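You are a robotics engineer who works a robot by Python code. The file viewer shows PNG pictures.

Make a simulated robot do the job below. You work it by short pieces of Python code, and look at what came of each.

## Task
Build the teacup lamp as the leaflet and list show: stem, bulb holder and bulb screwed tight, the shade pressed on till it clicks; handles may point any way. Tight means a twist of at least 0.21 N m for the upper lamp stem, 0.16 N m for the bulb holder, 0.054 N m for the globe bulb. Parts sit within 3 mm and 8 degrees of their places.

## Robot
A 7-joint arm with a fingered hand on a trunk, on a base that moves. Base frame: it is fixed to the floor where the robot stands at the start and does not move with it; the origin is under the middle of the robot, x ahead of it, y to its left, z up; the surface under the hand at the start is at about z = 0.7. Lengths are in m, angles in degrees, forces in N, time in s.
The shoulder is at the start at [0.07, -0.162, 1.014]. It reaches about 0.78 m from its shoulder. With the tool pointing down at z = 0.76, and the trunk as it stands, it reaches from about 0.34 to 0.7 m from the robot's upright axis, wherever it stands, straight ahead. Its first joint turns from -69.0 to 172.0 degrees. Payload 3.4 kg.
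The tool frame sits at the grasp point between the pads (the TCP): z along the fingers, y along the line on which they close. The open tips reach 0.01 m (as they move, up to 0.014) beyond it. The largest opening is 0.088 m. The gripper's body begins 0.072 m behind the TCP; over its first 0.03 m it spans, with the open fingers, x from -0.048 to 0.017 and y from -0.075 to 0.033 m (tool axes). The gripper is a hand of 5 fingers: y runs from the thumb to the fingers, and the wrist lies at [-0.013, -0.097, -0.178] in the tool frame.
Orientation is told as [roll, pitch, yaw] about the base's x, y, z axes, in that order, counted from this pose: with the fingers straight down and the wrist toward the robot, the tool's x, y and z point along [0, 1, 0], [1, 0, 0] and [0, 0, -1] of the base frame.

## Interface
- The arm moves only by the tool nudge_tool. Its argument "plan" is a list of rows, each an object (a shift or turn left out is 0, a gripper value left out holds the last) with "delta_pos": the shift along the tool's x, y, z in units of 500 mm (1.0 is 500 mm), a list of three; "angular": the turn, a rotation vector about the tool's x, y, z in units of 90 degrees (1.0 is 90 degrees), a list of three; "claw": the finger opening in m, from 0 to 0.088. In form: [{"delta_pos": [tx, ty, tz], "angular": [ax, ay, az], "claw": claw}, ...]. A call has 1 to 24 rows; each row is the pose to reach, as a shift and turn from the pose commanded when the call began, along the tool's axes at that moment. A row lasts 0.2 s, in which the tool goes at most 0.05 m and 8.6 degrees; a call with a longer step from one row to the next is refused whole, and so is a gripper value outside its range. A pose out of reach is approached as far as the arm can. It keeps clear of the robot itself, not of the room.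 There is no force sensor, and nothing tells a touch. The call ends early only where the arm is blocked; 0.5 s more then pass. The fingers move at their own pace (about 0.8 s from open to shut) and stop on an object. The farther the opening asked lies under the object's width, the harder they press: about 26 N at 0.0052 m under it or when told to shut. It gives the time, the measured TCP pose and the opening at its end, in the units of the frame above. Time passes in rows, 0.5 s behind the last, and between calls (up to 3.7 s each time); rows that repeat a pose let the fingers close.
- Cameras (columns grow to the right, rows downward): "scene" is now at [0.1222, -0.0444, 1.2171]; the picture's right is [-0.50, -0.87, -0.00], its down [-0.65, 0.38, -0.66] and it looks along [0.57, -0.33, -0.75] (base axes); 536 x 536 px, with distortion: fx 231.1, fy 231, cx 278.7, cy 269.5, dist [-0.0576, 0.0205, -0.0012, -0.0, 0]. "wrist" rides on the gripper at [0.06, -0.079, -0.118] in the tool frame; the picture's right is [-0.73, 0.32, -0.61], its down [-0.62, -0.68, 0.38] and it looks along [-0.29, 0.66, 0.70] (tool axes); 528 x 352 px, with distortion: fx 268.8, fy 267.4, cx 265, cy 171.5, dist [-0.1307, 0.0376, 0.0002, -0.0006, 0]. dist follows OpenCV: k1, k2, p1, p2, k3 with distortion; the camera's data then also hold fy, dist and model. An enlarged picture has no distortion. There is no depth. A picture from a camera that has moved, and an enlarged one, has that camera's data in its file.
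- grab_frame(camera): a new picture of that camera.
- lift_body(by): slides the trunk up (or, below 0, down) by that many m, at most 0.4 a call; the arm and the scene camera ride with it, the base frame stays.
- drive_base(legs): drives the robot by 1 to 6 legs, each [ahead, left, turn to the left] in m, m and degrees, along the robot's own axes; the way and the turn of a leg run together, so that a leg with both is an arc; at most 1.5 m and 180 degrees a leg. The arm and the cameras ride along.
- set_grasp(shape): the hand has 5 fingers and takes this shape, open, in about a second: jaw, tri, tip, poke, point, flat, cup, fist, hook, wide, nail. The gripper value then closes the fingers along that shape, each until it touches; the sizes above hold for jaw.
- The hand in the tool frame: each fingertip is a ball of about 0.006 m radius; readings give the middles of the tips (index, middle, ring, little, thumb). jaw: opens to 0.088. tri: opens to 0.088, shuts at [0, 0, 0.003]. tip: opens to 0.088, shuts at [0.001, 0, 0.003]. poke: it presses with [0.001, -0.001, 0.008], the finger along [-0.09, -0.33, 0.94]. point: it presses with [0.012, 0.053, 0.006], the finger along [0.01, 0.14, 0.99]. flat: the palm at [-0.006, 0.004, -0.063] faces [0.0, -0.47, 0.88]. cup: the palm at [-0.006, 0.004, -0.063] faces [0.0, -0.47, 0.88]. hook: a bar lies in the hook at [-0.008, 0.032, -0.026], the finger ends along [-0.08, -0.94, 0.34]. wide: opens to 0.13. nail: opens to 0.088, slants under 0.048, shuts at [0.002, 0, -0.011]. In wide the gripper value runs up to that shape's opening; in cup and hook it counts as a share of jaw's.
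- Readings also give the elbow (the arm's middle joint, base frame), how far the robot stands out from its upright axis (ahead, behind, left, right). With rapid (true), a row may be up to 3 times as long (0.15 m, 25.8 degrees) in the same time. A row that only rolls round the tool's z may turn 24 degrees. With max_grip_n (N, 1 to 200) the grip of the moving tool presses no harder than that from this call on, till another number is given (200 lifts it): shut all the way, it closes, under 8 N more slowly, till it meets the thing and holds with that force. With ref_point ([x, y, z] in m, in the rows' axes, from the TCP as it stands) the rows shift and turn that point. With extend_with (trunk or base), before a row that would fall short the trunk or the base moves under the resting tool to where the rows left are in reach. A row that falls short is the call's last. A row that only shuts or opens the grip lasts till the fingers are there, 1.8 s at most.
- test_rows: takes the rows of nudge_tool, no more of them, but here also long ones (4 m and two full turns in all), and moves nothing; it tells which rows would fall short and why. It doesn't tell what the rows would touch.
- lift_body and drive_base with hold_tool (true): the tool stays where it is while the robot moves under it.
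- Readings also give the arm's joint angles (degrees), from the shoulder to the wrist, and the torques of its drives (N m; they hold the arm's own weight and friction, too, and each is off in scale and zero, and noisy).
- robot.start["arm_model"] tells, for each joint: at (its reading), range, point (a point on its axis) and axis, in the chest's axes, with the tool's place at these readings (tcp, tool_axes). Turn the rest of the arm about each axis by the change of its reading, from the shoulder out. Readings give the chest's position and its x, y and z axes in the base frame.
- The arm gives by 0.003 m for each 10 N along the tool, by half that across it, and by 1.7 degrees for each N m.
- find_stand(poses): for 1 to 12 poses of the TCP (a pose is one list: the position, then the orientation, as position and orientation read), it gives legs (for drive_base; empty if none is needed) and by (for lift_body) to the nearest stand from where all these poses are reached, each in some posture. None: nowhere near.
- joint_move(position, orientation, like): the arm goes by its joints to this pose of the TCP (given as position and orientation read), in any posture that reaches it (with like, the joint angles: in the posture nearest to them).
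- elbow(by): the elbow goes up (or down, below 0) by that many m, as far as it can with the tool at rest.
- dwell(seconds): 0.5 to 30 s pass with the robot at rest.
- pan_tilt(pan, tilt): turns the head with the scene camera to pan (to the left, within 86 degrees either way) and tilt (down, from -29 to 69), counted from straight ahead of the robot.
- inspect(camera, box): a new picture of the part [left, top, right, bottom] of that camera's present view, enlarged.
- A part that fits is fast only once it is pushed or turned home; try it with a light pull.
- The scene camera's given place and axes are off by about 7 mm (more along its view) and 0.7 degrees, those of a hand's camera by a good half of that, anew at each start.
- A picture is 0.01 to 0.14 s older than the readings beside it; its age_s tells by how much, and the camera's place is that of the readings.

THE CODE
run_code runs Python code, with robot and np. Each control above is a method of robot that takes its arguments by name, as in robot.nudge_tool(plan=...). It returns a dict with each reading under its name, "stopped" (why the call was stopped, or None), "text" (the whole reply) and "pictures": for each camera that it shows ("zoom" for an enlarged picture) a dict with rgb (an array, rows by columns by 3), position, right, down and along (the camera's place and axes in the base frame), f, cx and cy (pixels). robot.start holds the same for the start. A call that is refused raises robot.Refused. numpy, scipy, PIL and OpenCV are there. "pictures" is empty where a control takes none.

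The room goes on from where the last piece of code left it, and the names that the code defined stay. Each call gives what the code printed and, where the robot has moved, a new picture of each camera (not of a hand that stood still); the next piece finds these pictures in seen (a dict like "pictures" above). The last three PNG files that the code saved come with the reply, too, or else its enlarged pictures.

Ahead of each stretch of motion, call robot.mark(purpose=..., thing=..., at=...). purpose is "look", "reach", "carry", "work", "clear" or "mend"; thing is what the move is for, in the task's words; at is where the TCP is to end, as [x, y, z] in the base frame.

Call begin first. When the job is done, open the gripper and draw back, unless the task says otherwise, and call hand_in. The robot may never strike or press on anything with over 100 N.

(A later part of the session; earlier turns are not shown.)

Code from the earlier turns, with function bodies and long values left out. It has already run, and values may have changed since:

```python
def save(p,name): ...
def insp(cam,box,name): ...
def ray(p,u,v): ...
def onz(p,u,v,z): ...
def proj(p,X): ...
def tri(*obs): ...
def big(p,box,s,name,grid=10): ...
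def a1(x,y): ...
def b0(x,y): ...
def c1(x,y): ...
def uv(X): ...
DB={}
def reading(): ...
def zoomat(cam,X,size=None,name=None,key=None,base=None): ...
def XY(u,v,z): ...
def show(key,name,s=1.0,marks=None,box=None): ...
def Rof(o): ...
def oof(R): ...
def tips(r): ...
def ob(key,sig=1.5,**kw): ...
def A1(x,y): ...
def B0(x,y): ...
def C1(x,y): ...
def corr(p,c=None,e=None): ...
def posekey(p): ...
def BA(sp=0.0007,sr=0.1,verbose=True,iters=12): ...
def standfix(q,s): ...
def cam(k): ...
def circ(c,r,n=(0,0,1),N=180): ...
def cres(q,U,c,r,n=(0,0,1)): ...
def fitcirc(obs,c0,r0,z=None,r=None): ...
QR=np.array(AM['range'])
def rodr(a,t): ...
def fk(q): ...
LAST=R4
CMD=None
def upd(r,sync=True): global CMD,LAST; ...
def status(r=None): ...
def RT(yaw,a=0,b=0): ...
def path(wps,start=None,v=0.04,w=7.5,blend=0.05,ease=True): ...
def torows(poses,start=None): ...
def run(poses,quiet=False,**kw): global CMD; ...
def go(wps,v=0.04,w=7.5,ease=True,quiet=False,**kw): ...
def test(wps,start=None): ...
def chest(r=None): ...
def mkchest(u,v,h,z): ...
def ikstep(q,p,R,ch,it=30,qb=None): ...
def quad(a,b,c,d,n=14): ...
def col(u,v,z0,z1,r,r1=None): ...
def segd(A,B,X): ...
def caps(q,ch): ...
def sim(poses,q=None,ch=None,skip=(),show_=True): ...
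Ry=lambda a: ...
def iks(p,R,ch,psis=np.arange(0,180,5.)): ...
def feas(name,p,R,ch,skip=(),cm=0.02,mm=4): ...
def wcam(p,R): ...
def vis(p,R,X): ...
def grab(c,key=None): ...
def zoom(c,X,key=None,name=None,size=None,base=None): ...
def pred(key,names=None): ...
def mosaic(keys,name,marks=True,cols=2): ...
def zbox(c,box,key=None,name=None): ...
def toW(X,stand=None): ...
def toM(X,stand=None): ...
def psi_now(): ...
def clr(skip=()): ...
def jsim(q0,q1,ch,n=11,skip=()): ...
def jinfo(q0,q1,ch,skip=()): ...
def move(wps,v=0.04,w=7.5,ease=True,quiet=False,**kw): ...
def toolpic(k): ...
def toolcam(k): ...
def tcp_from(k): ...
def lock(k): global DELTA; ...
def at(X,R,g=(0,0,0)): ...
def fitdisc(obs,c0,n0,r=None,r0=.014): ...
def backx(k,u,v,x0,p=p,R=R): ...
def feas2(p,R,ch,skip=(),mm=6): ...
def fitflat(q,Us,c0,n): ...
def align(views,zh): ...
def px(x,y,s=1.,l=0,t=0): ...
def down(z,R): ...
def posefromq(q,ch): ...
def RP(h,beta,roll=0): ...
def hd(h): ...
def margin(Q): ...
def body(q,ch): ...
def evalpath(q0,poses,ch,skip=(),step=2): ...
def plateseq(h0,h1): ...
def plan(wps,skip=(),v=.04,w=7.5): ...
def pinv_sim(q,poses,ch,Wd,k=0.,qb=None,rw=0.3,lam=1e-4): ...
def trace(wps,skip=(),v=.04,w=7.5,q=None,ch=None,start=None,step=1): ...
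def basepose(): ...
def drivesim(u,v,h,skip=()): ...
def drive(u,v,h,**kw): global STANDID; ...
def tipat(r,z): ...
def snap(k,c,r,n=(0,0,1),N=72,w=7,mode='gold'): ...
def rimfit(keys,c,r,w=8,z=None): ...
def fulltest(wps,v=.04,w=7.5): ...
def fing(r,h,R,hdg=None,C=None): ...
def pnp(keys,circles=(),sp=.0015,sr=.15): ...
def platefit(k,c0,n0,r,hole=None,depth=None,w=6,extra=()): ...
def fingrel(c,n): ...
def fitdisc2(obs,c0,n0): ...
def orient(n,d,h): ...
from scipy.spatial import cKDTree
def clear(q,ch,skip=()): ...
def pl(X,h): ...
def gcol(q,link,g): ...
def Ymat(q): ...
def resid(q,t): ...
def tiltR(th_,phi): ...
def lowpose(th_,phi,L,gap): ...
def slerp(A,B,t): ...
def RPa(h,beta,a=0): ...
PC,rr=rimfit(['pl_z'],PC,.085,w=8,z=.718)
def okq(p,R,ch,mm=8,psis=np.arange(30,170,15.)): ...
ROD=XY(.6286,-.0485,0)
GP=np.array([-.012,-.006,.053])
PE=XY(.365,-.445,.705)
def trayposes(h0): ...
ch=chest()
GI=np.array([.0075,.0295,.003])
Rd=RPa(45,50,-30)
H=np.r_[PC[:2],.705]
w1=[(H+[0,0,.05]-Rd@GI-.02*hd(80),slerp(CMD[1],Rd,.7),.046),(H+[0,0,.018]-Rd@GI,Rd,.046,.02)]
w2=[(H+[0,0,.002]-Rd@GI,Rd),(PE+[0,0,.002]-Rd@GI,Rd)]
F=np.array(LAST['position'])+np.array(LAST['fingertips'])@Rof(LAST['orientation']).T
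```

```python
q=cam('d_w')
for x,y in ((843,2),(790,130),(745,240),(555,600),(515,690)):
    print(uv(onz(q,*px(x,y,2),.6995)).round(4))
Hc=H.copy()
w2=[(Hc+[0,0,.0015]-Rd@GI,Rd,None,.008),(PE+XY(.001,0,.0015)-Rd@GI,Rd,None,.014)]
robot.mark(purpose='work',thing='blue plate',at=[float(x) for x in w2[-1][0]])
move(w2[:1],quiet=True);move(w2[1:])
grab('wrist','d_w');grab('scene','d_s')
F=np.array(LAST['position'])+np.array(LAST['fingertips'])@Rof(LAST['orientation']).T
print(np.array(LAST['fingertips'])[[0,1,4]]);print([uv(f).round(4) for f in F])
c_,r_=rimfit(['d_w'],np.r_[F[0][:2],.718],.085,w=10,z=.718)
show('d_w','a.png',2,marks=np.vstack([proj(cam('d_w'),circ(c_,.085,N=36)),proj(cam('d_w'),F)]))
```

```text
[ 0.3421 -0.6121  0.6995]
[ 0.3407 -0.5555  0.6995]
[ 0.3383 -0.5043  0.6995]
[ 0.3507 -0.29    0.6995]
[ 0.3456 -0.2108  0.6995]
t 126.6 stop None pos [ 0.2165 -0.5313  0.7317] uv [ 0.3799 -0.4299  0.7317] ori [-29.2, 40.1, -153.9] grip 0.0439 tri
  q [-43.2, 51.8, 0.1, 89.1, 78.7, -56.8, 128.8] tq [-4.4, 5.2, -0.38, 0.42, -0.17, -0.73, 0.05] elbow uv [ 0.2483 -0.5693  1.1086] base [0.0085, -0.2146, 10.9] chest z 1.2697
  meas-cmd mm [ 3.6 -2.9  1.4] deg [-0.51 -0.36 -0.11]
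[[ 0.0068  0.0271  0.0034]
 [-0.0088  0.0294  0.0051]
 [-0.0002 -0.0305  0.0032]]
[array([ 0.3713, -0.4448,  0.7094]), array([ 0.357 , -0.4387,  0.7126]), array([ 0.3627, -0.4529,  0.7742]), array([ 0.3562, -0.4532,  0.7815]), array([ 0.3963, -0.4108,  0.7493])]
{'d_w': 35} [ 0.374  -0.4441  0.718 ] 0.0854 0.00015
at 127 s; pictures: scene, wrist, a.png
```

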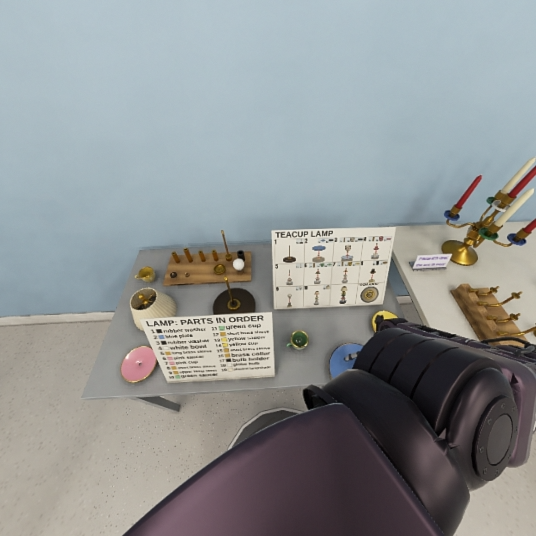

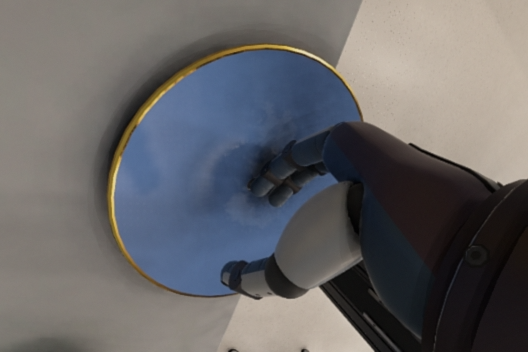

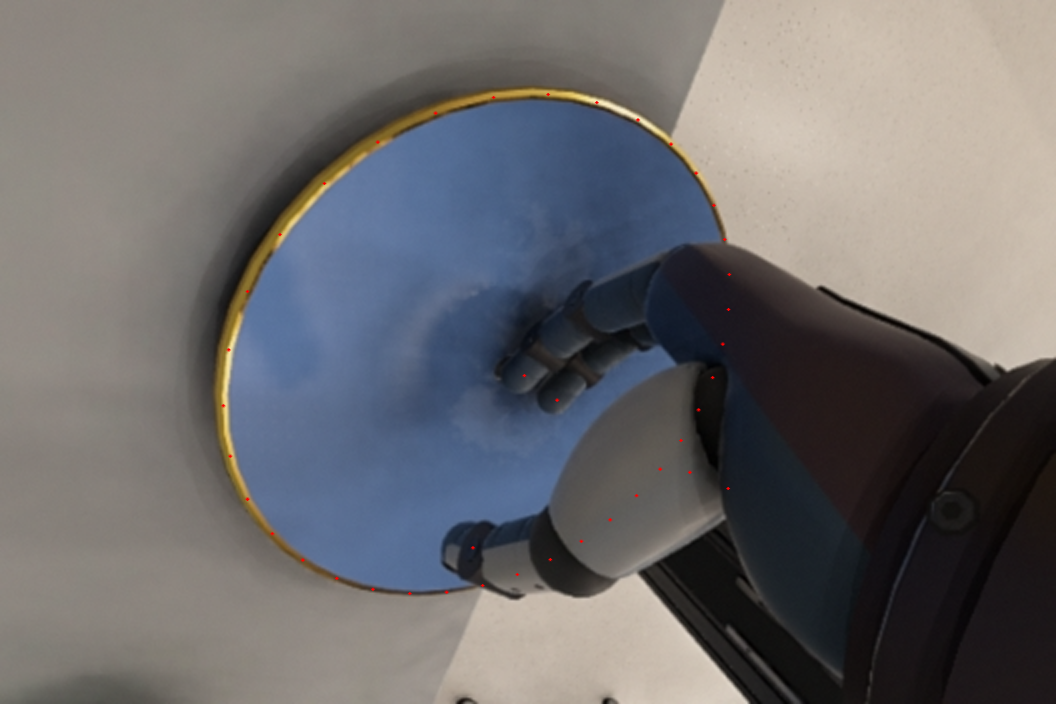

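```python
def psi_of(q,ch=None):
    ch=ch or chest();p,R=posefromq(q,ch);s=iks(p,R,ch,np.arange(0,180,2.5))
    return min(s,key=lambda x:np.abs(x[1]-q).max())[0] if s else None
print(psi_of(np.array(LAST['joint angles'])))
TP=trayposes(30)
p0=CMD[0]+XY(-.008,0,0)
wa=[(p0,Rd,None,.008)]
wb=[(p0+XY(.002,0,.025),Rd,None,.02),(XY(.30,-.475,.76),slerp(Rd,TP[0][1],.5)),(TP[0][0]+[0,0,.015]-.005*hd(30),slerp(Rd,TP[0][1],.95)),(TP[0][0],TP[0][1],None,.015)]
Q=trace(wa+wb,step=1);print([psi_of(q) for q in Q[::2]]);print(fulltest(wa+wb))
```

```text
112.5
[ 0.373 -0.428  0.73 ] [-43.  51.  -0.  89.  79. -57. 128.] [(0.111, 'ysau', 'cam'), (0.122, 'gcup', 'tips')]
[ 0.37  -0.428  0.736] [-45.  52.   1.  91.  79. -56. 129.] [(0.117, 'ysau', 'cam'), (0.124, 'gcup', 'tips')]
[ 0.367 -0.43   0.747] [-49.  52.   4.  94.  80. -55. 130.] [(0.128, 'gcup', 'tips'), (0.128, 'ysau', 'cam')]
[ 0.358 -0.436  0.755] [-56.  51.   8.  97.  80. -50. 129.] [(0.138, 'ysau', 'cam'), (0.14, 'gcup', 'tips')]
[ 0.344 -0.446  0.757] [-62.  45.  12.  97.  82. -44. 124.] [(0.147, 'ysau', 'cam'), (0.159, 'gcup', 'tips')]
[ 0.328 -0.456  0.758] [-65.  39.  15.  97.  87. -38. 115.] [(0.159, 'ysau', 'cam'), (0.179, 'gcup', 'tips')]
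[ 0.313 -0.466  0.759] [-67.  31.  19.  94.  94. -36. 102.] [(0.176, 'ysau', 'cam'), (0.199, 'gcup', 'tips')]
[ 0.301 -0.476  0.756] [-65.  23.  23.  90. 103. -37.  88.] [(0.183, 'ysau', 'tips'), (0.216, 'gcup', 'tips')]
[ 0.294 -0.485  0.747] [-61.  16.  28.  83. 110. -41.  75.] [(0.184, 'ysau', 'tips'), (0.229, 'gcup', 'tips')]
[ 0.288 -0.493  0.736] [-56.  11.  33.  73. 117. -47.  63.] [(0.184, 'ysau', 'tips'), (0.241, 'gcup', 'tips')]
[ 0.283 -0.502  0.724] [-50.   8.  38.  62. 123. -53.  52.] [(0.185, 'ysau', 'tips'), (0.253, 'gcup', 'tips')]
[ 0.28  -0.507  0.712] [-44.   7.  42.  50. 128. -60.  43.] [(0.185, 'ysau', 'tips'), (0.26, 'gcup', 'tips')]
[ 0.281 -0.508  0.703] [-40.   8.  44.  40. 130. -64.  38.] [(0.184, 'ysau', 'tips'), (0.26, 'gcup', 'tips')]
[ 0.282 -0.507  0.699] [-38.   9.  44.  36. 131. -66.  36.] [(0.184, 'ysau', 'tips'), (0.259, 'gcup', 'tips')]
[np.float64(112.5), np.float64(115.0), np.float64(122.5), np.float64(122.5), np.float64(117.5), np.float64(110.0), np.float64(102.5)]
every row is in reach
at 127 s; pictures: scene, wrist
```

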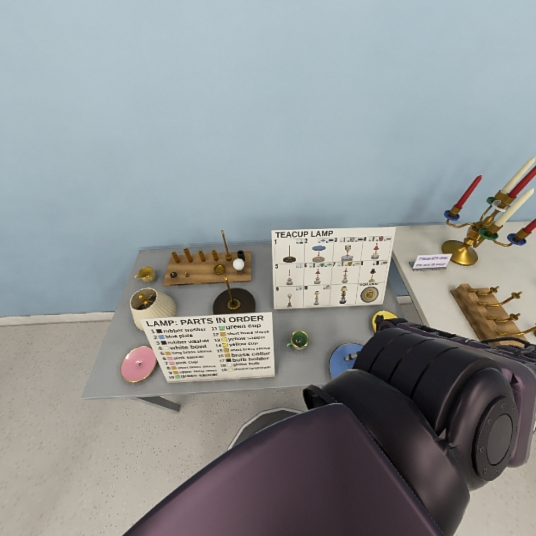

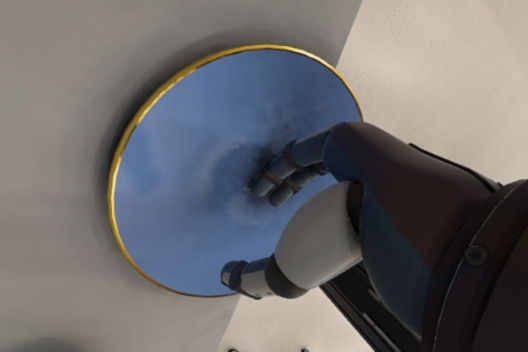

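```python
def handpts(g,nf=4):
    """sphere model (centre, radius) of the jaw/tri hand at opening g, tool frame"""
    s=g/.088;P_=[]
    def chain(pts,rs):
        for (a,b),(r0,r1) in zip(zip(pts,pts[1:]),zip(rs,rs[1:])):
            for t in np.linspace(0,1,6): P_.append(np.r_[np.array(a)*(1-t)+np.array(b)*t,r0*(1-t)+r1*t])
    for x,dz in ((.006,0),(-.009,.001),(-.023,-.002),(-.036,-.014))[:nf]:
        chain([(x,.027,-.066+dz/2),(x,.016+.032*s,-.030-.004*s+dz*.7),(x,.006+.046*s,-.009-.001*s+dz),(x,.006+.044*s,.003+dz)],[.010,.008,.007,.006])
    chain([(0,-.022,-.078),(0,-.024-.016*s,-.041-.002*s),(0,-.013-.034*s,-.011),(0,-.007-.043*s,.003)],[.016,.011,.007,.006])
    return np.array(P_)
def dish(c,r,pd,t=.003):
    return np.vstack([circ(np.array(c)+[0,0,pd*x/r],x,N=max(8,int(x*1500))) for x in np.arange(.006,r+.0031,.004)])
def hclear(p,R,g,X,nf=4):
    Hh=handpts(g,nf);return float((cKDTree(X).query(p+Hh[:,:3]@R.T)[0]-Hh[:,3]).min())
PLX=dish(PE,.085,.015)
pl=p0+XY(.002,0,.028)
q1=pinv_sim(LAST['joint angles'],path([(pl,Rd)]),ch,None)[-1]
for dz in (.03,.045,.06):
  pa=TP[0][0]+[0,0,dz]-.008*hd(30);Ra=RP(30,4)
  for ps_,q,m in okq(pa,Ra,ch,psis=[110,115,120.]):
    if q[4]<0: continue
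    cl=[round(hclear(*posefromq(q1+(q-q1)*s,ch),.046,PLX,2),3) for s in np.linspace(0,1,9)]
    print(dz,ps_,q.round(),jinfo(q1,q,ch),cl)
```

```text
at 127 s; pictures: none, as the robot has not moved
```

```python
for dz in (.0,.03,.05):
  pa=TP[0][0]+[0,0,dz]-.004*hd(30);Ra=RP(30,2)
  for ps_,q,m in iks(pa,Ra,ch,[110,120.,130]):
    if q[4]<0 or q[1]>90: continue
    cl=[round(hclear(*posefromq(q1+(q-q1)*s,ch),.046,PLX,2),3) for s in np.linspace(0,1,9)]
    print(dz,ps_,q.round(),jinfo(q1,q,ch),cl)
```

```text
0.0 110 [-42.   9.  38.  41. 136. -61.  37.] (np.float64(0.033), np.float64(0.699), np.float64(0.161), (0.095, 'ysau', 'cam')) [0.023, 0.015, 0.006, -0.002, -0.007, -0.002, 0.015, 0.014, 0.014]
0.0 120.0 [-43.  12.  29.  41. 147. -58.  33.] (np.float64(0.02), np.float64(0.699), np.float64(0.146), (0.093, 'ysau', 'cam')) [0.023, 0.013, 0.005, -0.002, -0.008, -0.001, 0.015, 0.014, 0.014]
0.0 130 [-45.  15.  20.  41. 158. -57.  29.] (np.float64(0.014), np.float64(0.699), np.float64(0.144), (0.094, 'ysau', 'cam')) [0.023, 0.011, 0.002, -0.004, -0.008, -0.001, 0.014, 0.013, 0.014]
0.03 110 [-49.   5.  40.  57. 132. -56.  45.] (np.float64(0.016), np.float64(0.729), np.float64(0.139), (0.108, 'ysau', 'cam')) [0.023, 0.016, 0.012, 0.008, 0.003, -0.006, -0.005, 0.004, 0.021]
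0.03 120.0 [-51.   9.  31.  57. 144. -53.  40.] (np.float64(0.012), np.float64(0.729), np.float64(0.137), (0.108, 'ysau', 'cam')) [0.023, 0.015, 0.009, 0.005, 0.002, -0.007, -0.006, 0.004, 0.021]
0.03 130 [-53.  13.  23.  57. 156. -50.  34.] (np.float64(0.023), np.float64(0.729), np.float64(0.145), (0.11, 'ysau', 'cam')) [0.023, 0.014, 0.008, 0.004, 0.001, -0.006, -0.006, 0.003, 0.021]
0.05 110 [-52.   4.  41.  65. 130. -54.  49.] (np.float64(0.009), np.float64(0.749), np.float64(0.137), (0.116, 'ysau', 'cam')) [0.023, 0.017, 0.014, 0.012, 0.011, 0.005, -0.003, -0.006, 0.012]
0.05 120.0 [-55.   8.  32.  65. 142. -50.  44.] (np.float64(0.017), np.float64(0.749), np.float64(0.141), (0.116, 'ysau', 'cam')) [0.023, 0.016, 0.011, 0.01, 0.009, 0.004, -0.003, -0.005, 0.012]
0.05 130 [-58.  12.  24.  65. 154. -47.  37.] (np.float64(0.03), np.float64(0.749), np.float64(0.152), (0.118, 'ysau', 'cam')) [0.023, 0.015, 0.011, 0.009, 0.009, 0.004, -0.002, -0.004, 0.012]
at 127 s; pictures: none, as the robot has not moved
```

```python
def hmin(wps,g,X,nf=4,start=None): return [round(hclear(p,R,g,X,nf),3) for p,R,_ in path(wps,start=start)]
Rpre=RP(32,0);ppre=PE-Rpre@GP-.05*Rpre[:,2]
wb=[(p0+XY(.002,0,.028),Rd,.04,.02),(XY(.325,-.47,.768),slerp(Rd,Rpre,.55),.036),(ppre+[0,0,.058]-.002*hd(32),slerp(Rd,Rpre,.85),.036),(ppre+[0,0,.012],Rpre,.036,.02)]
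Q=trace(wa+wb,step=1);print([psi_of(q) for q in Q[::2]]);print(fulltest(wa+wb));print(hmin(wa+wb,.04,PLX,2))
```

```text
[ 0.373 -0.428  0.73 ] [-43.  51.  -0.  89.  79. -57. 128.] [(0.111, 'ysau', 'cam'), (0.122, 'gcup', 'tips')]
[ 0.37  -0.428  0.735] [-45.  52.   1.  90.  79. -56. 129.] [(0.116, 'ysau', 'cam'), (0.124, 'gcup', 'tips')]
[ 0.368 -0.429  0.747] [-49.  53.   3.  94.  80. -56. 130.] [(0.126, 'gcup', 'tips'), (0.127, 'ysau', 'cam')]
[ 0.365 -0.433  0.757] [-54.  52.   7.  97.  80. -52. 130.] [(0.134, 'gcup', 'tips'), (0.138, 'ysau', 'cam')]
[ 0.357 -0.44   0.761] [-59.  48.  11.  98.  82. -47. 127.] [(0.145, 'ysau', 'cam'), (0.147, 'gcup', 'tips')]
[ 0.349 -0.448  0.763] [-63.  43.  15.  98.  85. -42. 120.] [(0.153, 'ysau', 'cam'), (0.161, 'gcup', 'tips')]
[ 0.34  -0.456  0.765] [-65.  37.  18.  97.  90. -38. 112.] [(0.163, 'ysau', 'cam'), (0.175, 'gcup', 'tips')]
[ 0.331 -0.464  0.766] [-66.  30.  21.  94.  97. -36. 100.] [(0.166, 'ysau', 'tips'), (0.19, 'gcup', 'tips')]
[ 0.32  -0.475  0.766] [-64.  22.  25.  90. 105. -38.  87.] [(0.168, 'ysau', 'tips'), (0.208, 'gcup', 'tips')]
[ 0.306 -0.489  0.763] [-62.  15.  31.  84. 112. -43.  74.] [(0.172, 'ysau', 'tips'), (0.229, 'gcup', 'tips')]
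[ 0.292 -0.502  0.758] [-58.  10.  36.  76. 119. -49.  62.] [(0.178, 'ysau', 'tips'), (0.249, 'gcup', 'tips')]
[ 0.284 -0.509  0.747] [-53.   8.  39.  66. 124. -55.  54.] [(0.18, 'ysau', 'tips'), (0.26, 'gcup', 'tips')]
[ 0.283 -0.51   0.73 ] [-48.   7.  41.  56. 127. -59.  47.] [(0.179, 'ysau', 'tips'), (0.26, 'gcup', 'tips')]
[ 0.284 -0.51   0.716] [-43.   8.  43.  46. 129. -63.  41.] [(0.179, 'ysau', 'tips'), (0.259, 'gcup', 'tips')]
[ 0.284 -0.51   0.711] [-41.   9.  44.  42. 129. -65.  39.] [(0.179, 'ysau', 'tips'), (0.258, 'gcup', 'tips')]
[np.float64(112.5), np.float64(115.0), np.float64(120.0), np.float64(122.5), np.float64(120.0), np.float64(112.5), np.float64(105.0), np.float64(102.5)]
every row is in reach
[-0.001, 0.002, 0.013, 0.023, 0.024, 0.023, 0.022, 0.022, 0.018, 0.012, 0.008, 0.01, 0.017, 0.021, 0.017]
at 127 s; pictures: scene, wrist
```

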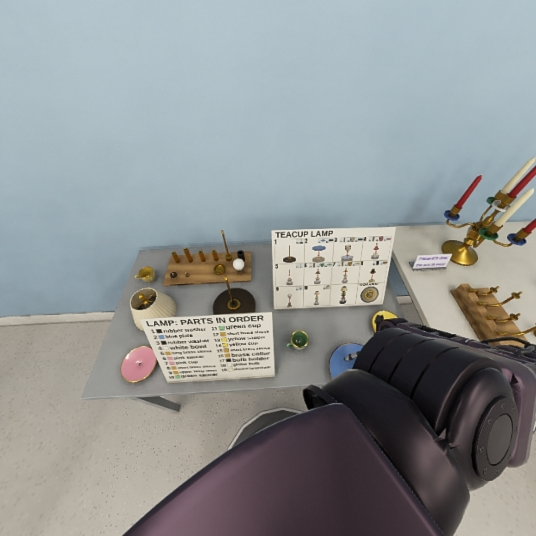

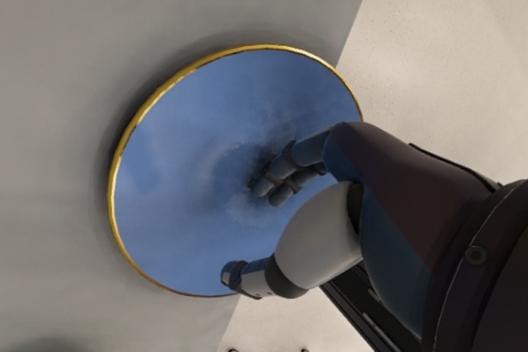

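```python
wb[2]=(ppre+[0,0,.065]-.004*hd(32),slerp(Rd,Rpre,.85),.036)
print(hmin(wa+wb,.04,PLX,2),fulltest(wa+wb))
move(wa,quiet=True)
grab('wrist','d_w');c_,r_=rimfit(['d_w'],XY(.366,-.444,.718),.085,w=10,z=.718)
assert uv(c_)[0]>.358
robot.mark(purpose='reach',thing='blue plate',at=[float(x) for x in wb[-1][0]])
move(wb)
upd(robot.set_grasp(shape='jaw'),False);status()
grab('wrist','e_w');grab('scene','e_s')
show('e_w','a.png',2,marks=proj(cam('e_w'),circ(c_,.085,N=36)))
```

```text
[-0.001, 0.002, 0.014, 0.023, 0.024, 0.023, 0.022, 0.021, 0.018, 0.014, 0.014, 0.013, 0.017, 0.021, 0.017] every row is in reach
{'d_w': 37} [ 0.3629 -0.444   0.718 ] 0.0867 0.00017
t 130.8 stop None pos [ 0.1004 -0.5755  0.7108] uv [ 0.285  -0.51    0.7108] ori [161.1, 89.6, -6.1] grip 0.0355 tri
  q [-40.7, 8.6, 43.8, 42.2, 129.5, -64.9, 38.6] tq [-7.09, 4.24, 1.37, 0.97, 0.31, -0.42, -0.02] elbow uv [ 0.0943 -0.4521  1.0285] base [0.0085, -0.2145, 10.9] chest z 1.2689
  meas-cmd mm [ 0.8 -0.5 -0.2] deg [-0.04 -0.4   0.1 ]
t 131.7 stop None pos [ 0.1005 -0.5755  0.7108] uv [ 0.2851 -0.5099  0.7108] ori [159.5, 89.8, -7.8] grip 0.0826 jaw
  q [-40.8, 8.6, 43.7, 42.4, 129.5, -64.8, 38.8] tq [-7.31, 3.73, 1.47, 0.95, 0.36, -0.46, -0.05] elbow uv [ 0.0943 -0.4521  1.0285] base [0.0085, -0.2145, 10.9] chest z 1.2689
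  meas-cmd mm [ 0.9 -0.5 -0.2] deg [-0.03 -0.2   0.  ]
at 132 s; pictures: scene, wrist, a.png
```

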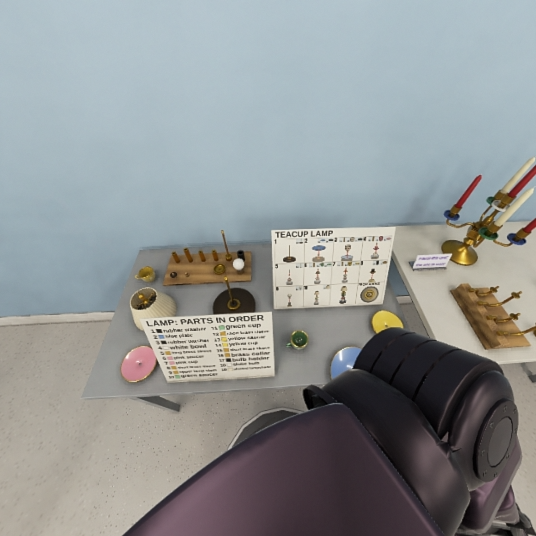

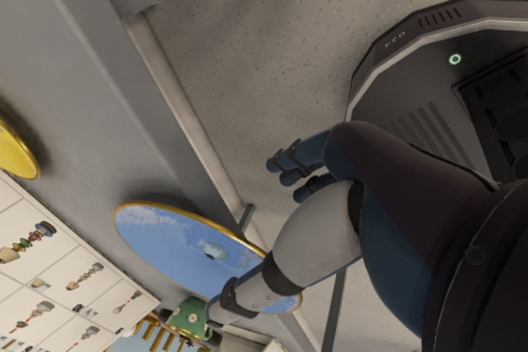

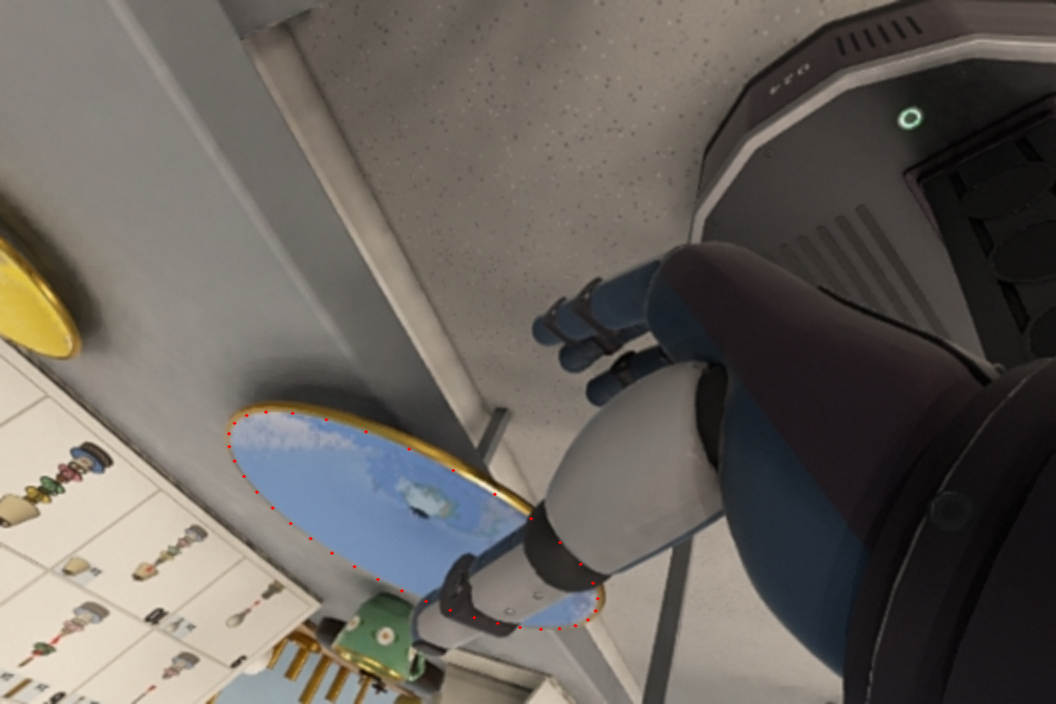

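```python
PE2,r_=rimfit(['e_w','d_w'],c_,.085,w=6,z=.718)
PE=np.r_[PE2[:2],.705]
Rg=RP(32,0);pg=np.r_[PE[:2],.7095]-Rg@np.array([-.012,0,.051])
w3=[(pg-.035*Rg[:,2],Rg,.044,.006),(pg,Rg,.04,.012)]
PLX=dish(PE,.085,.015);print(hmin(w3,.04,PLX));trace(w3,step=2)
robot.mark(purpose='reach',thing='blue plate',at=[float(x) for x in pg])
move(w3)
grab('wrist','e_w');grab('scene','e_s')
def tips(): return np.array(LAST['position'])+np.array(LAST['fingertips'])@Rof(LAST['orientation']).T
print([uv(f).round(4) for f in tips()])
show('e_w','a.png',2,marks=proj(cam('e_w'),circ(PE2,.085,N=36)))
```

```text
{'e_w': 23, 'd_w': 37} [ 0.3628 -0.4442  0.718 ] 0.0867 0.00047
[0.015, 0.013, 0.011, 0.01, 0.011, 0.01, 0.01, 0.01]
[ 0.288 -0.506  0.71 ] [-41.   8.  43.  44. 129. -63.  40.] [(0.183, 'ysau', 'tips'), (0.253, 'gcup', 'tips')]
[ 0.299 -0.498  0.71 ] [-41.   7.  43.  48. 128. -61.  42.] [(0.177, 'ysau', 'tips'), (0.24, 'gcup', 'tips')]
[ 0.316 -0.487  0.71 ] [-41.   7.  41.  52. 127. -57.  45.] [(0.167, 'ysau', 'tips'), (0.22, 'gcup', 'tips')]
[ 0.326 -0.481  0.71 ] [-41.   7.  40.  55. 126. -55.  46.] [(0.162, 'ysau', 'tips'), (0.21, 'gcup', 'tips')]
t 133.7 stop None pos [ 0.1483 -0.5631  0.7094] uv [ 0.3261 -0.4824  0.7094] ori [157.8, 89.8, -9.5] grip 0.0397 jaw
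  q [-40.6, 6.2, 41.1, 54.5, 126.1, -55.7, 46.2] tq [-6.11, 4.49, 1.58, 1.77, 0.47, -0.42, -0.03] elbow uv [ 0.0908 -0.441   1.023 ] base [0.0085, -0.2145, 10.9] chest z 1.2689
  meas-cmd mm [-0.2 -1.1 -0.1] deg [-0.03 -0.2   0.  ]
[array([ 0.3313, -0.4852,  0.6843]), array([ 0.3241, -0.4727,  0.6832]), array([ 0.314 , -0.4634,  0.6838]), array([ 0.299 , -0.4576,  0.6813]), array([ 0.3275, -0.4816,  0.7362])]
at 134 s; pictures: scene, wrist, a.png
```

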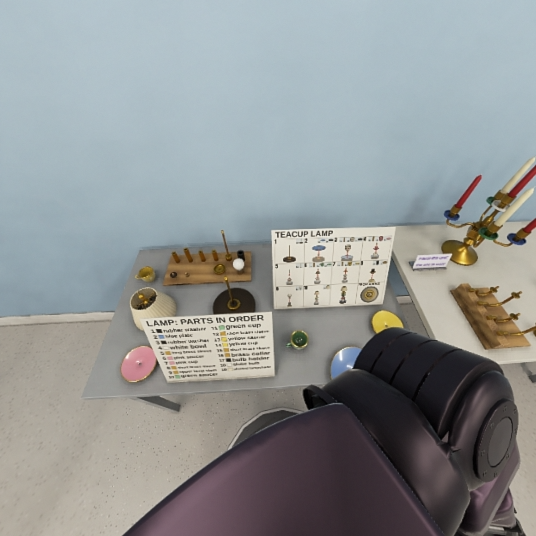

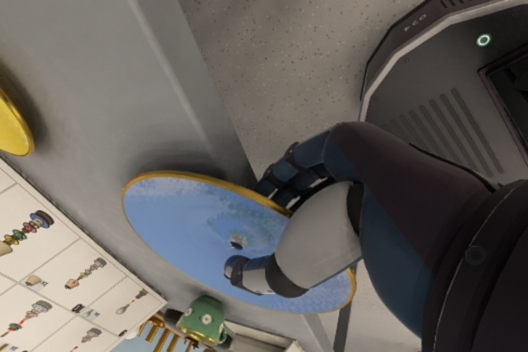

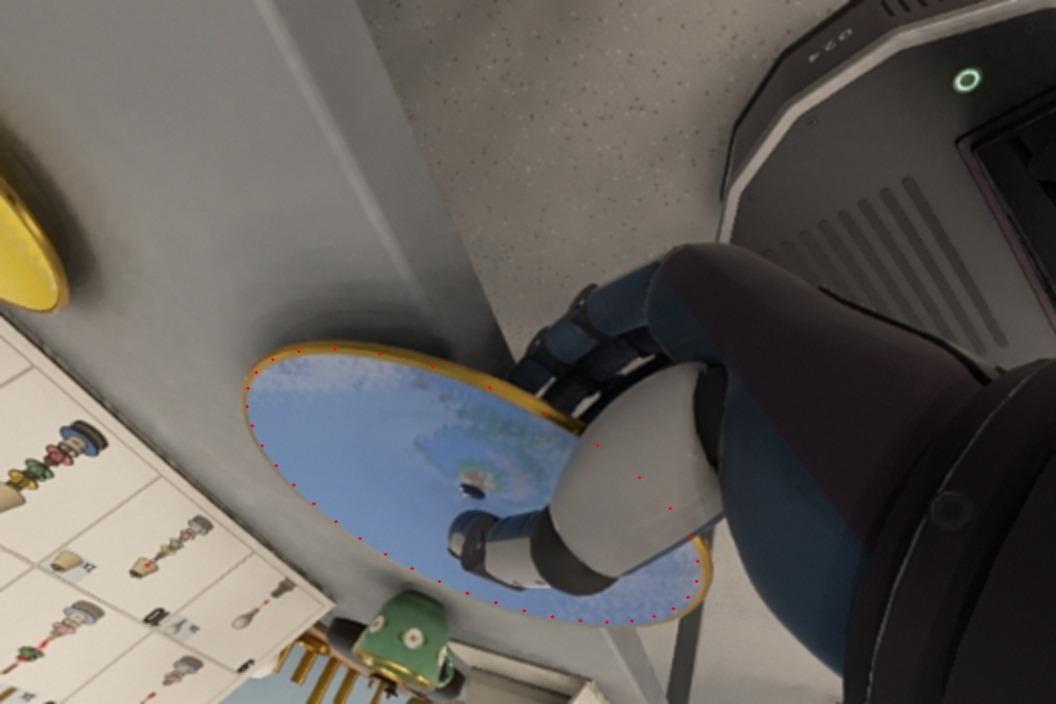

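```python
run([(CMD[0],CMD[1],0.0)],max_grip_n=7)
print(np.array(LAST['fingertips']))
grab('wrist','g_w');grab('scene','g_s')
def dish_tool(C,n=(0,0,1)):
    p,R=np.array(LAST['position']),Rof(LAST['orientation']);return R.T@(C-p),R.T@np.array(n,float)
c0,n0=dish_tool(PE2);print(c0,n0)
cT,nT=platefit('g_w',c0,n0,.0858)
fingrel(cT,nT)
show('g_w','a.png',2,marks=proj(toolcam('g_w'),circ(cT,.0858,nT,N=36)))
```

```text
t 136.3 stop None pos [ 0.15   -0.5617  0.7094] uv [ 0.3272 -0.4806  0.7094] ori [142.2, 89.7, -25.1] grip 0.0069 jaw
  q [-40.7, 6.1, 41.0, 54.7, 126.0, -55.5, 46.2] tq [-6.5, 4.58, 1.99, 1.99, 0.78, -0.74, -0.02] elbow uv [ 0.0885 -0.441   1.0234] base [0.0085, -0.2145, 10.9] chest z 1.2689
  meas-cmd mm [ 1.5  0.3 -0.1] deg [-0.13 -0.27  0.  ]
[[ 0.0051  0.0105  0.0023]
 [-0.0087  0.0123  0.0032]
 [-0.0232  0.0119  0.    ]
 [-0.0355  0.0081 -0.0098]
 [-0.0002 -0.0034  0.0021]]
[-0.012  -0.0084  0.0495] [ 0.0032 -1.      0.0041]
dish in tool [-0.0136 -0.0094  0.0493] [ 0.0152 -0.9999  0.0049] [49] rms 0.46
r 0.0506 above rim plane -0.0199
r 0.0463 above rim plane -0.0219
r 0.0490 above rim plane -0.0061
at 136 s; pictures: scene, wrist, a.png
```

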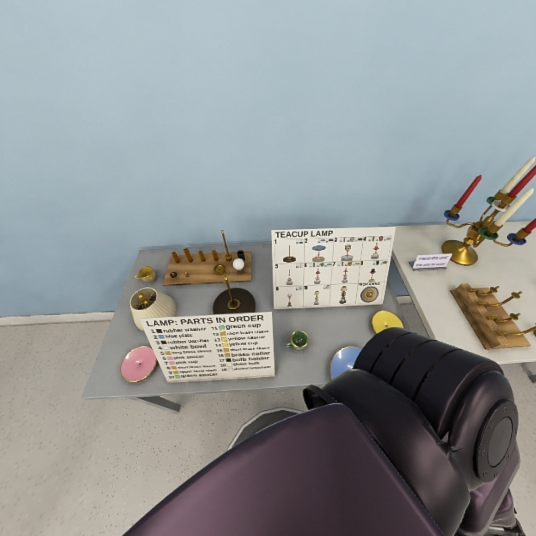

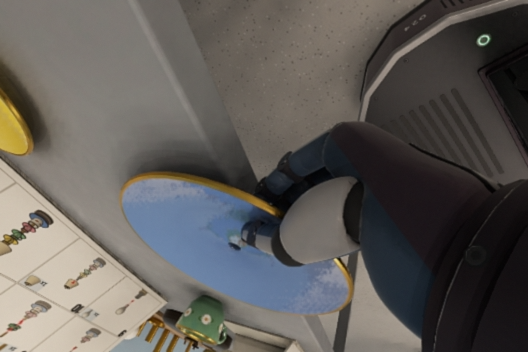

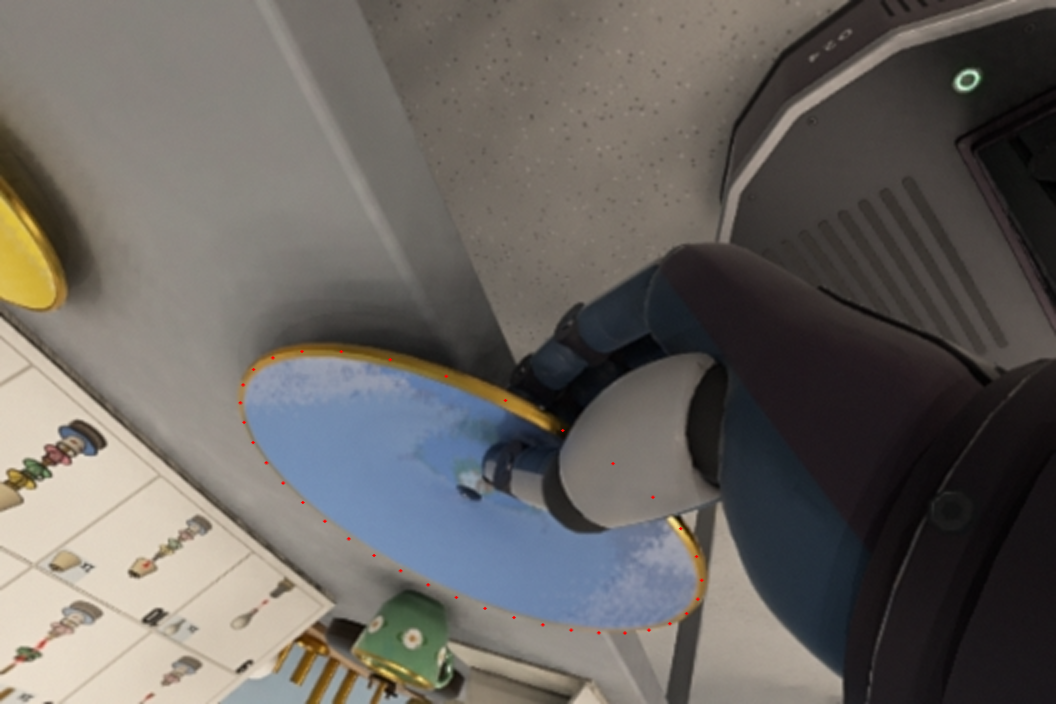

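```python
robot.mark(purpose='carry',thing='blue plate',at=[float(x) for x in ROD+[0,0,.92]-RP(68,0)@np.array([-.0136,0,.049])])
pg=CMD[0].copy()
move([(pg+[0,0,.02],RP(32,-2),0.0,.007),(pg+XY(.006,.004,.028),RP(32,-3),0.0,.008)],max_grip_n=10)
print(np.array(LAST['fingertips']))
grab('wrist','g_w');grab('scene','g_s')
cT,nT=platefit('g_w',cT,nT,.0858,w=12)
fingrel(cT,nT);Rm=Rof(LAST['orientation']);print('normal uv',uv(Rm@nT),'centre',uv(LAST['position']+Rm@cT))
show('g_w','a.png',2,marks=proj(toolcam('g_w'),circ(cT,.0858,nT,N=36)))
```

```text
t 138.1 stop None pos [ 0.1573 -0.5606  0.7367] uv [ 0.3337 -0.4771  0.7367] ori [-179.2, 86.9, 13.2] grip 0.0056 jaw
  q [-44.2, 4.2, 41.4, 63.5, 126.6, -54.8, 50.1] tq [-6.96, 2.96, 2.24, 2.54, 0.82, -0.82, -0.04] elbow uv [ 0.069  -0.4379  1.0328] base [0.0085, -0.2145, 10.9] chest z 1.2689
  meas-cmd mm [ 1.8 -0.4 -0.8] deg [ 0.06 -0.09 -0.3 ]
[[ 0.0051  0.0105  0.0023]
 [-0.0091  0.0122  0.004 ]
 [-0.0235  0.011   0.0001]
 [-0.0355  0.0081 -0.0098]
 [ 0.0009 -0.0034  0.0027]]
dish in tool [-0.0124 -0.0101  0.0497] [ 0.0464 -0.9989  0.0005] [44] rms 3.65
r 0.0509 above rim plane -0.0198
r 0.0459 above rim plane -0.0221
r 0.0489 above rim plane -0.0061
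normal uv [-0.0207 -0.0683  0.9975] centre [ 0.369  -0.4408  0.7495]
at 138 s; pictures: scene, wrist, a.png
```

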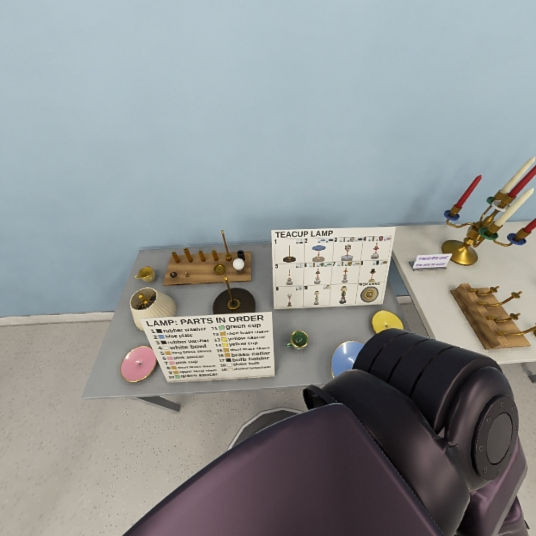

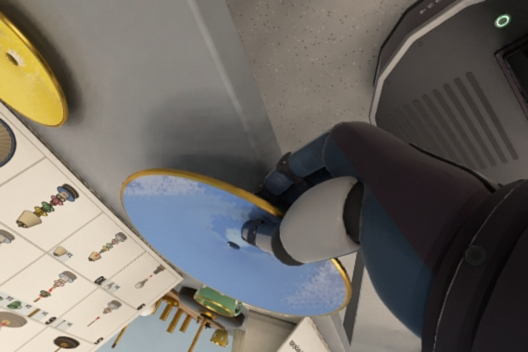

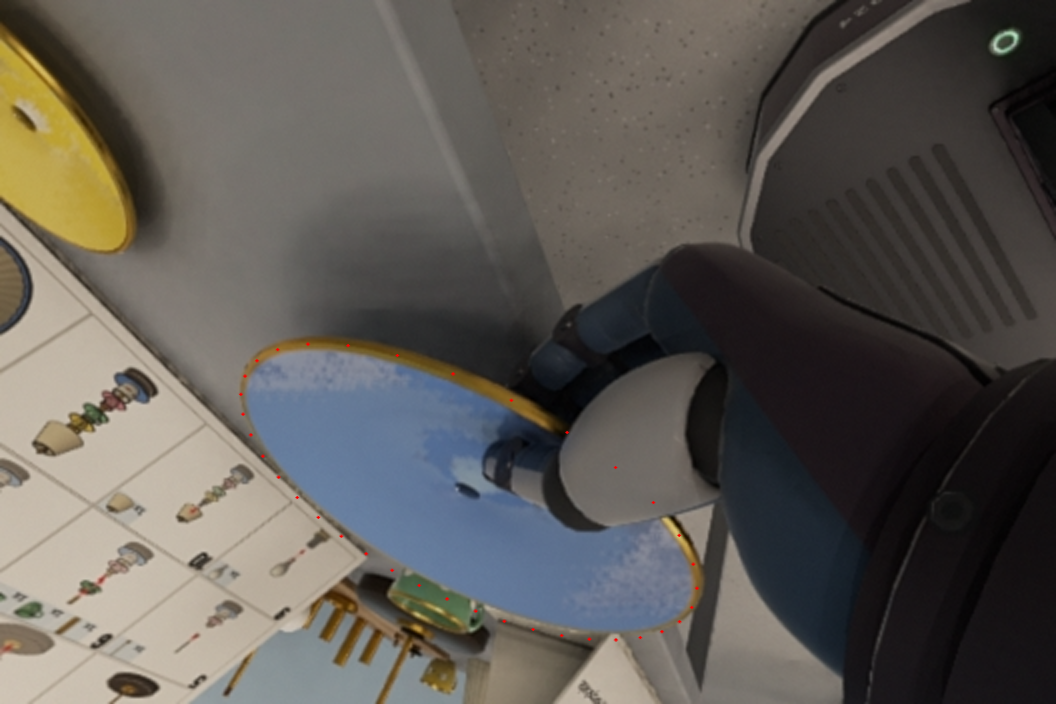

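```python
cT,nT=platefit('g_w',[-0.0136,-0.0094,0.0493],[0.0152,-0.9999,0.03],.0858,w=4)
show('g_w','a.png',2,marks=proj(toolcam('g_w'),circ(cT,.0858,nT,N=36)))
hT=cT-.013*nT   # hole (top face) in the tool frame
HELD=np.vstack([circ(cT,.087,nT,N=40),circ(cT-.018*nT,.045,nT,N=20)])
def dpose(X,h,tilt=0):
    R=orient(nT,[0,0,1],h);return X-R@hT,R
def cw(u,v,z,h,*a): return dpose(XY(u,v,z),h)+a
wc=[cw(.42,-.44,.785,40,0.0),cw(.51,-.41,.85,50,0.0),cw(.585,-.29,.918,62,0.0),cw(.618,-.17,.925,67,0.0),cw(.6286,-.0485,.918,69,0.0,.022)]
Q=trace(wc+[cw(.6286,-.0485,.75,69)],v=.03,step=2,skip=('lbase',));print(fulltest(wc+[cw(.6286,-.0485,.75,69)],v=.03))
```

```text
dish in tool [-0.0123 -0.0091  0.0496] [ 0.0403 -0.9991  0.0139] [45] rms 0.42
[ 0.354 -0.479  0.757] [-47.   7.  40.  70. 124. -52.  56.] [(0.074, 'gcup', 'held'), (0.081, 'ysau', 'held')]
[ 0.398 -0.478  0.793] [-50.  14.  37.  80. 121. -48.  66.] [(0.075, 'gcup', 'held'), (0.099, 'ysau', 'held')]
[ 0.446 -0.467  0.826] [-51.  22.  36.  86. 119. -46.  75.] [(0.092, 'gcup', 'held'), (0.114, 'leaf', 'held')]
[ 0.49  -0.449  0.856] [-51.  30.  34.  90. 117. -44.  83.] [(0.094, 'leaf', 'held'), (0.114, 'gcup', 'held')]
[ 0.522 -0.409  0.881] [-50.  37.  30.  96. 113. -40.  93.] [(0.082, 'leaf', 'held'), (0.102, 'list', 'held')]
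[ 0.554 -0.366  0.906] [-47.  45.  26. 100. 110. -37. 102.] [(0.071, 'leaf', 'held'), (0.073, 'list', 'held')]
[ 0.579 -0.318  0.923] [-40.  52.  18. 103. 106. -33. 112.] [(0.051, 'list', 'held'), (0.059, 'leaf', 'held')]
[ 0.597 -0.263  0.926] [-29.  58.   4. 104.  97. -28. 123.] [(0.044, 'list', 'held'), (0.048, 'leaf', 'held')]
[ 0.611 -0.211  0.928] [-14.  57.  -8. 103.  86. -29. 135.] [(0.043, 'lamp', 'held'), (0.043, 'leaf', 'held')]
[ 0.616 -0.168  0.926] [ -5.  53. -15. 103.  75. -32. 144.] [(0.026, 'lamp', 'held'), (0.057, 'leaf', 'held')]
[ 0.62  -0.126  0.923] [  3.  47. -19. 101.  67. -36. 149.] [(0.021, 'lamp', 'held'), (0.057, 'list', 'wrist')]
[ 0.623 -0.1    0.899] [  7.  42. -23.  95.  65. -35. 147.] [(0.035, 'lamp', 'tips'), (0.047, 'list', 'wrist')]
[ 0.623 -0.099  0.841] [  8.  37. -26.  82.  75. -29. 131.] [(0.034, 'lamp', 'tips'), (0.048, 'list', 'fore')]
[ 0.623 -0.099  0.783] [ 10.  29. -25.  65.  91. -28. 106.] [(0.034, 'lamp', 'tips'), (0.038, 'leaf', 'cam')]
[ 0.623 -0.099  0.754] [ 12.  24. -21.  54.  98. -31.  91.] [(0.023, 'leaf', 'cam'), (0.034, 'lamp', 'tips')]
every row is in reach
at 138 s; pictures: scene, wrist, a.png
```

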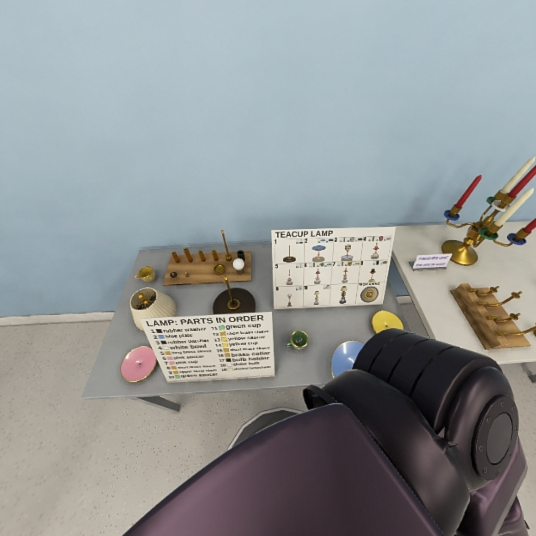

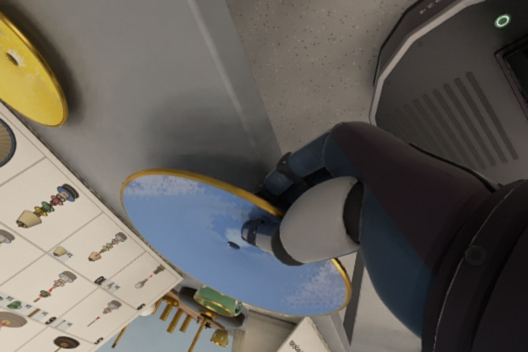

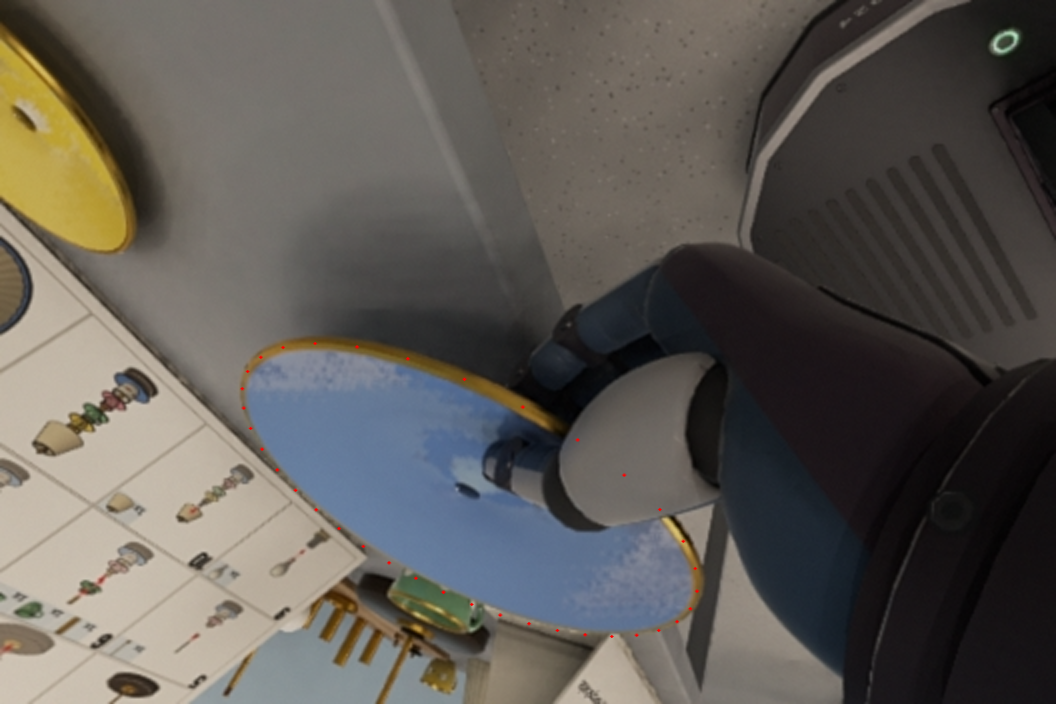

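```python
wc[-1]=cw(.6286,-.0485,.916,70,0.0,.022)
move(wc,v=.03)
print(np.array(LAST['fingertips']))
grab('wrist','r_w');grab('scene','r_s')
cT,nT=platefit('r_w',cT,nT,.0858,w=4);hT=cT-.013*nT
Rm=Rof(LAST['orientation']);print('normal uv',uv(Rm@nT),'hole',uv(LAST['position']+Rm@hT))
zoom('scene',ROD+[0,0,.91],'r_sz',name='b.png',base=DB['r_s'],size=90)
zoom('wrist',ROD+[0,0,.91],'r_wz',name='c.png',base=DB['r_w'],size=88)
show('r_w','a.png',2,marks=proj(toolcam('r_w'),circ(cT,.0858,nT,N=36)))
```

```text
t 144.0 stop None pos [ 0.5564 -0.3046  0.9185] uv [ 0.6258 -0.1036  0.9185] ori [106.9, 87.3, -22.9] grip 0.0051 jaw
  q [7.5, 44.6, -23.1, 98.4, 64.9, -36.4, 150.4] tq [6.98, 7.53, 4.47, 4.35, 0.32, 1.14, -0.05] elbow uv [ 0.3718 -0.4564  1.0471] base [0.0085, -0.2145, 10.9] chest z 1.2686
  meas-cmd mm [ 0.6 -4.8 -1.2] deg [-0.19 -0.2  -0.49]
[[ 0.0051  0.0105  0.0023]
 [-0.0088  0.0124  0.0027]
 [-0.023   0.0107 -0.0018]
 [-0.0355  0.0081 -0.0098]
 [ 0.0008 -0.0029  0.0019]]
dish in tool [-0.0129 -0.0094  0.0486] [ 0.0562 -0.9981  0.0234] [44] rms 0.60
normal uv [0.0138 0.0052 0.9999] hole [ 0.6301 -0.0536  0.915 ]
at 144 s; pictures: scene, wrist, b.png, c.png, a.png
```

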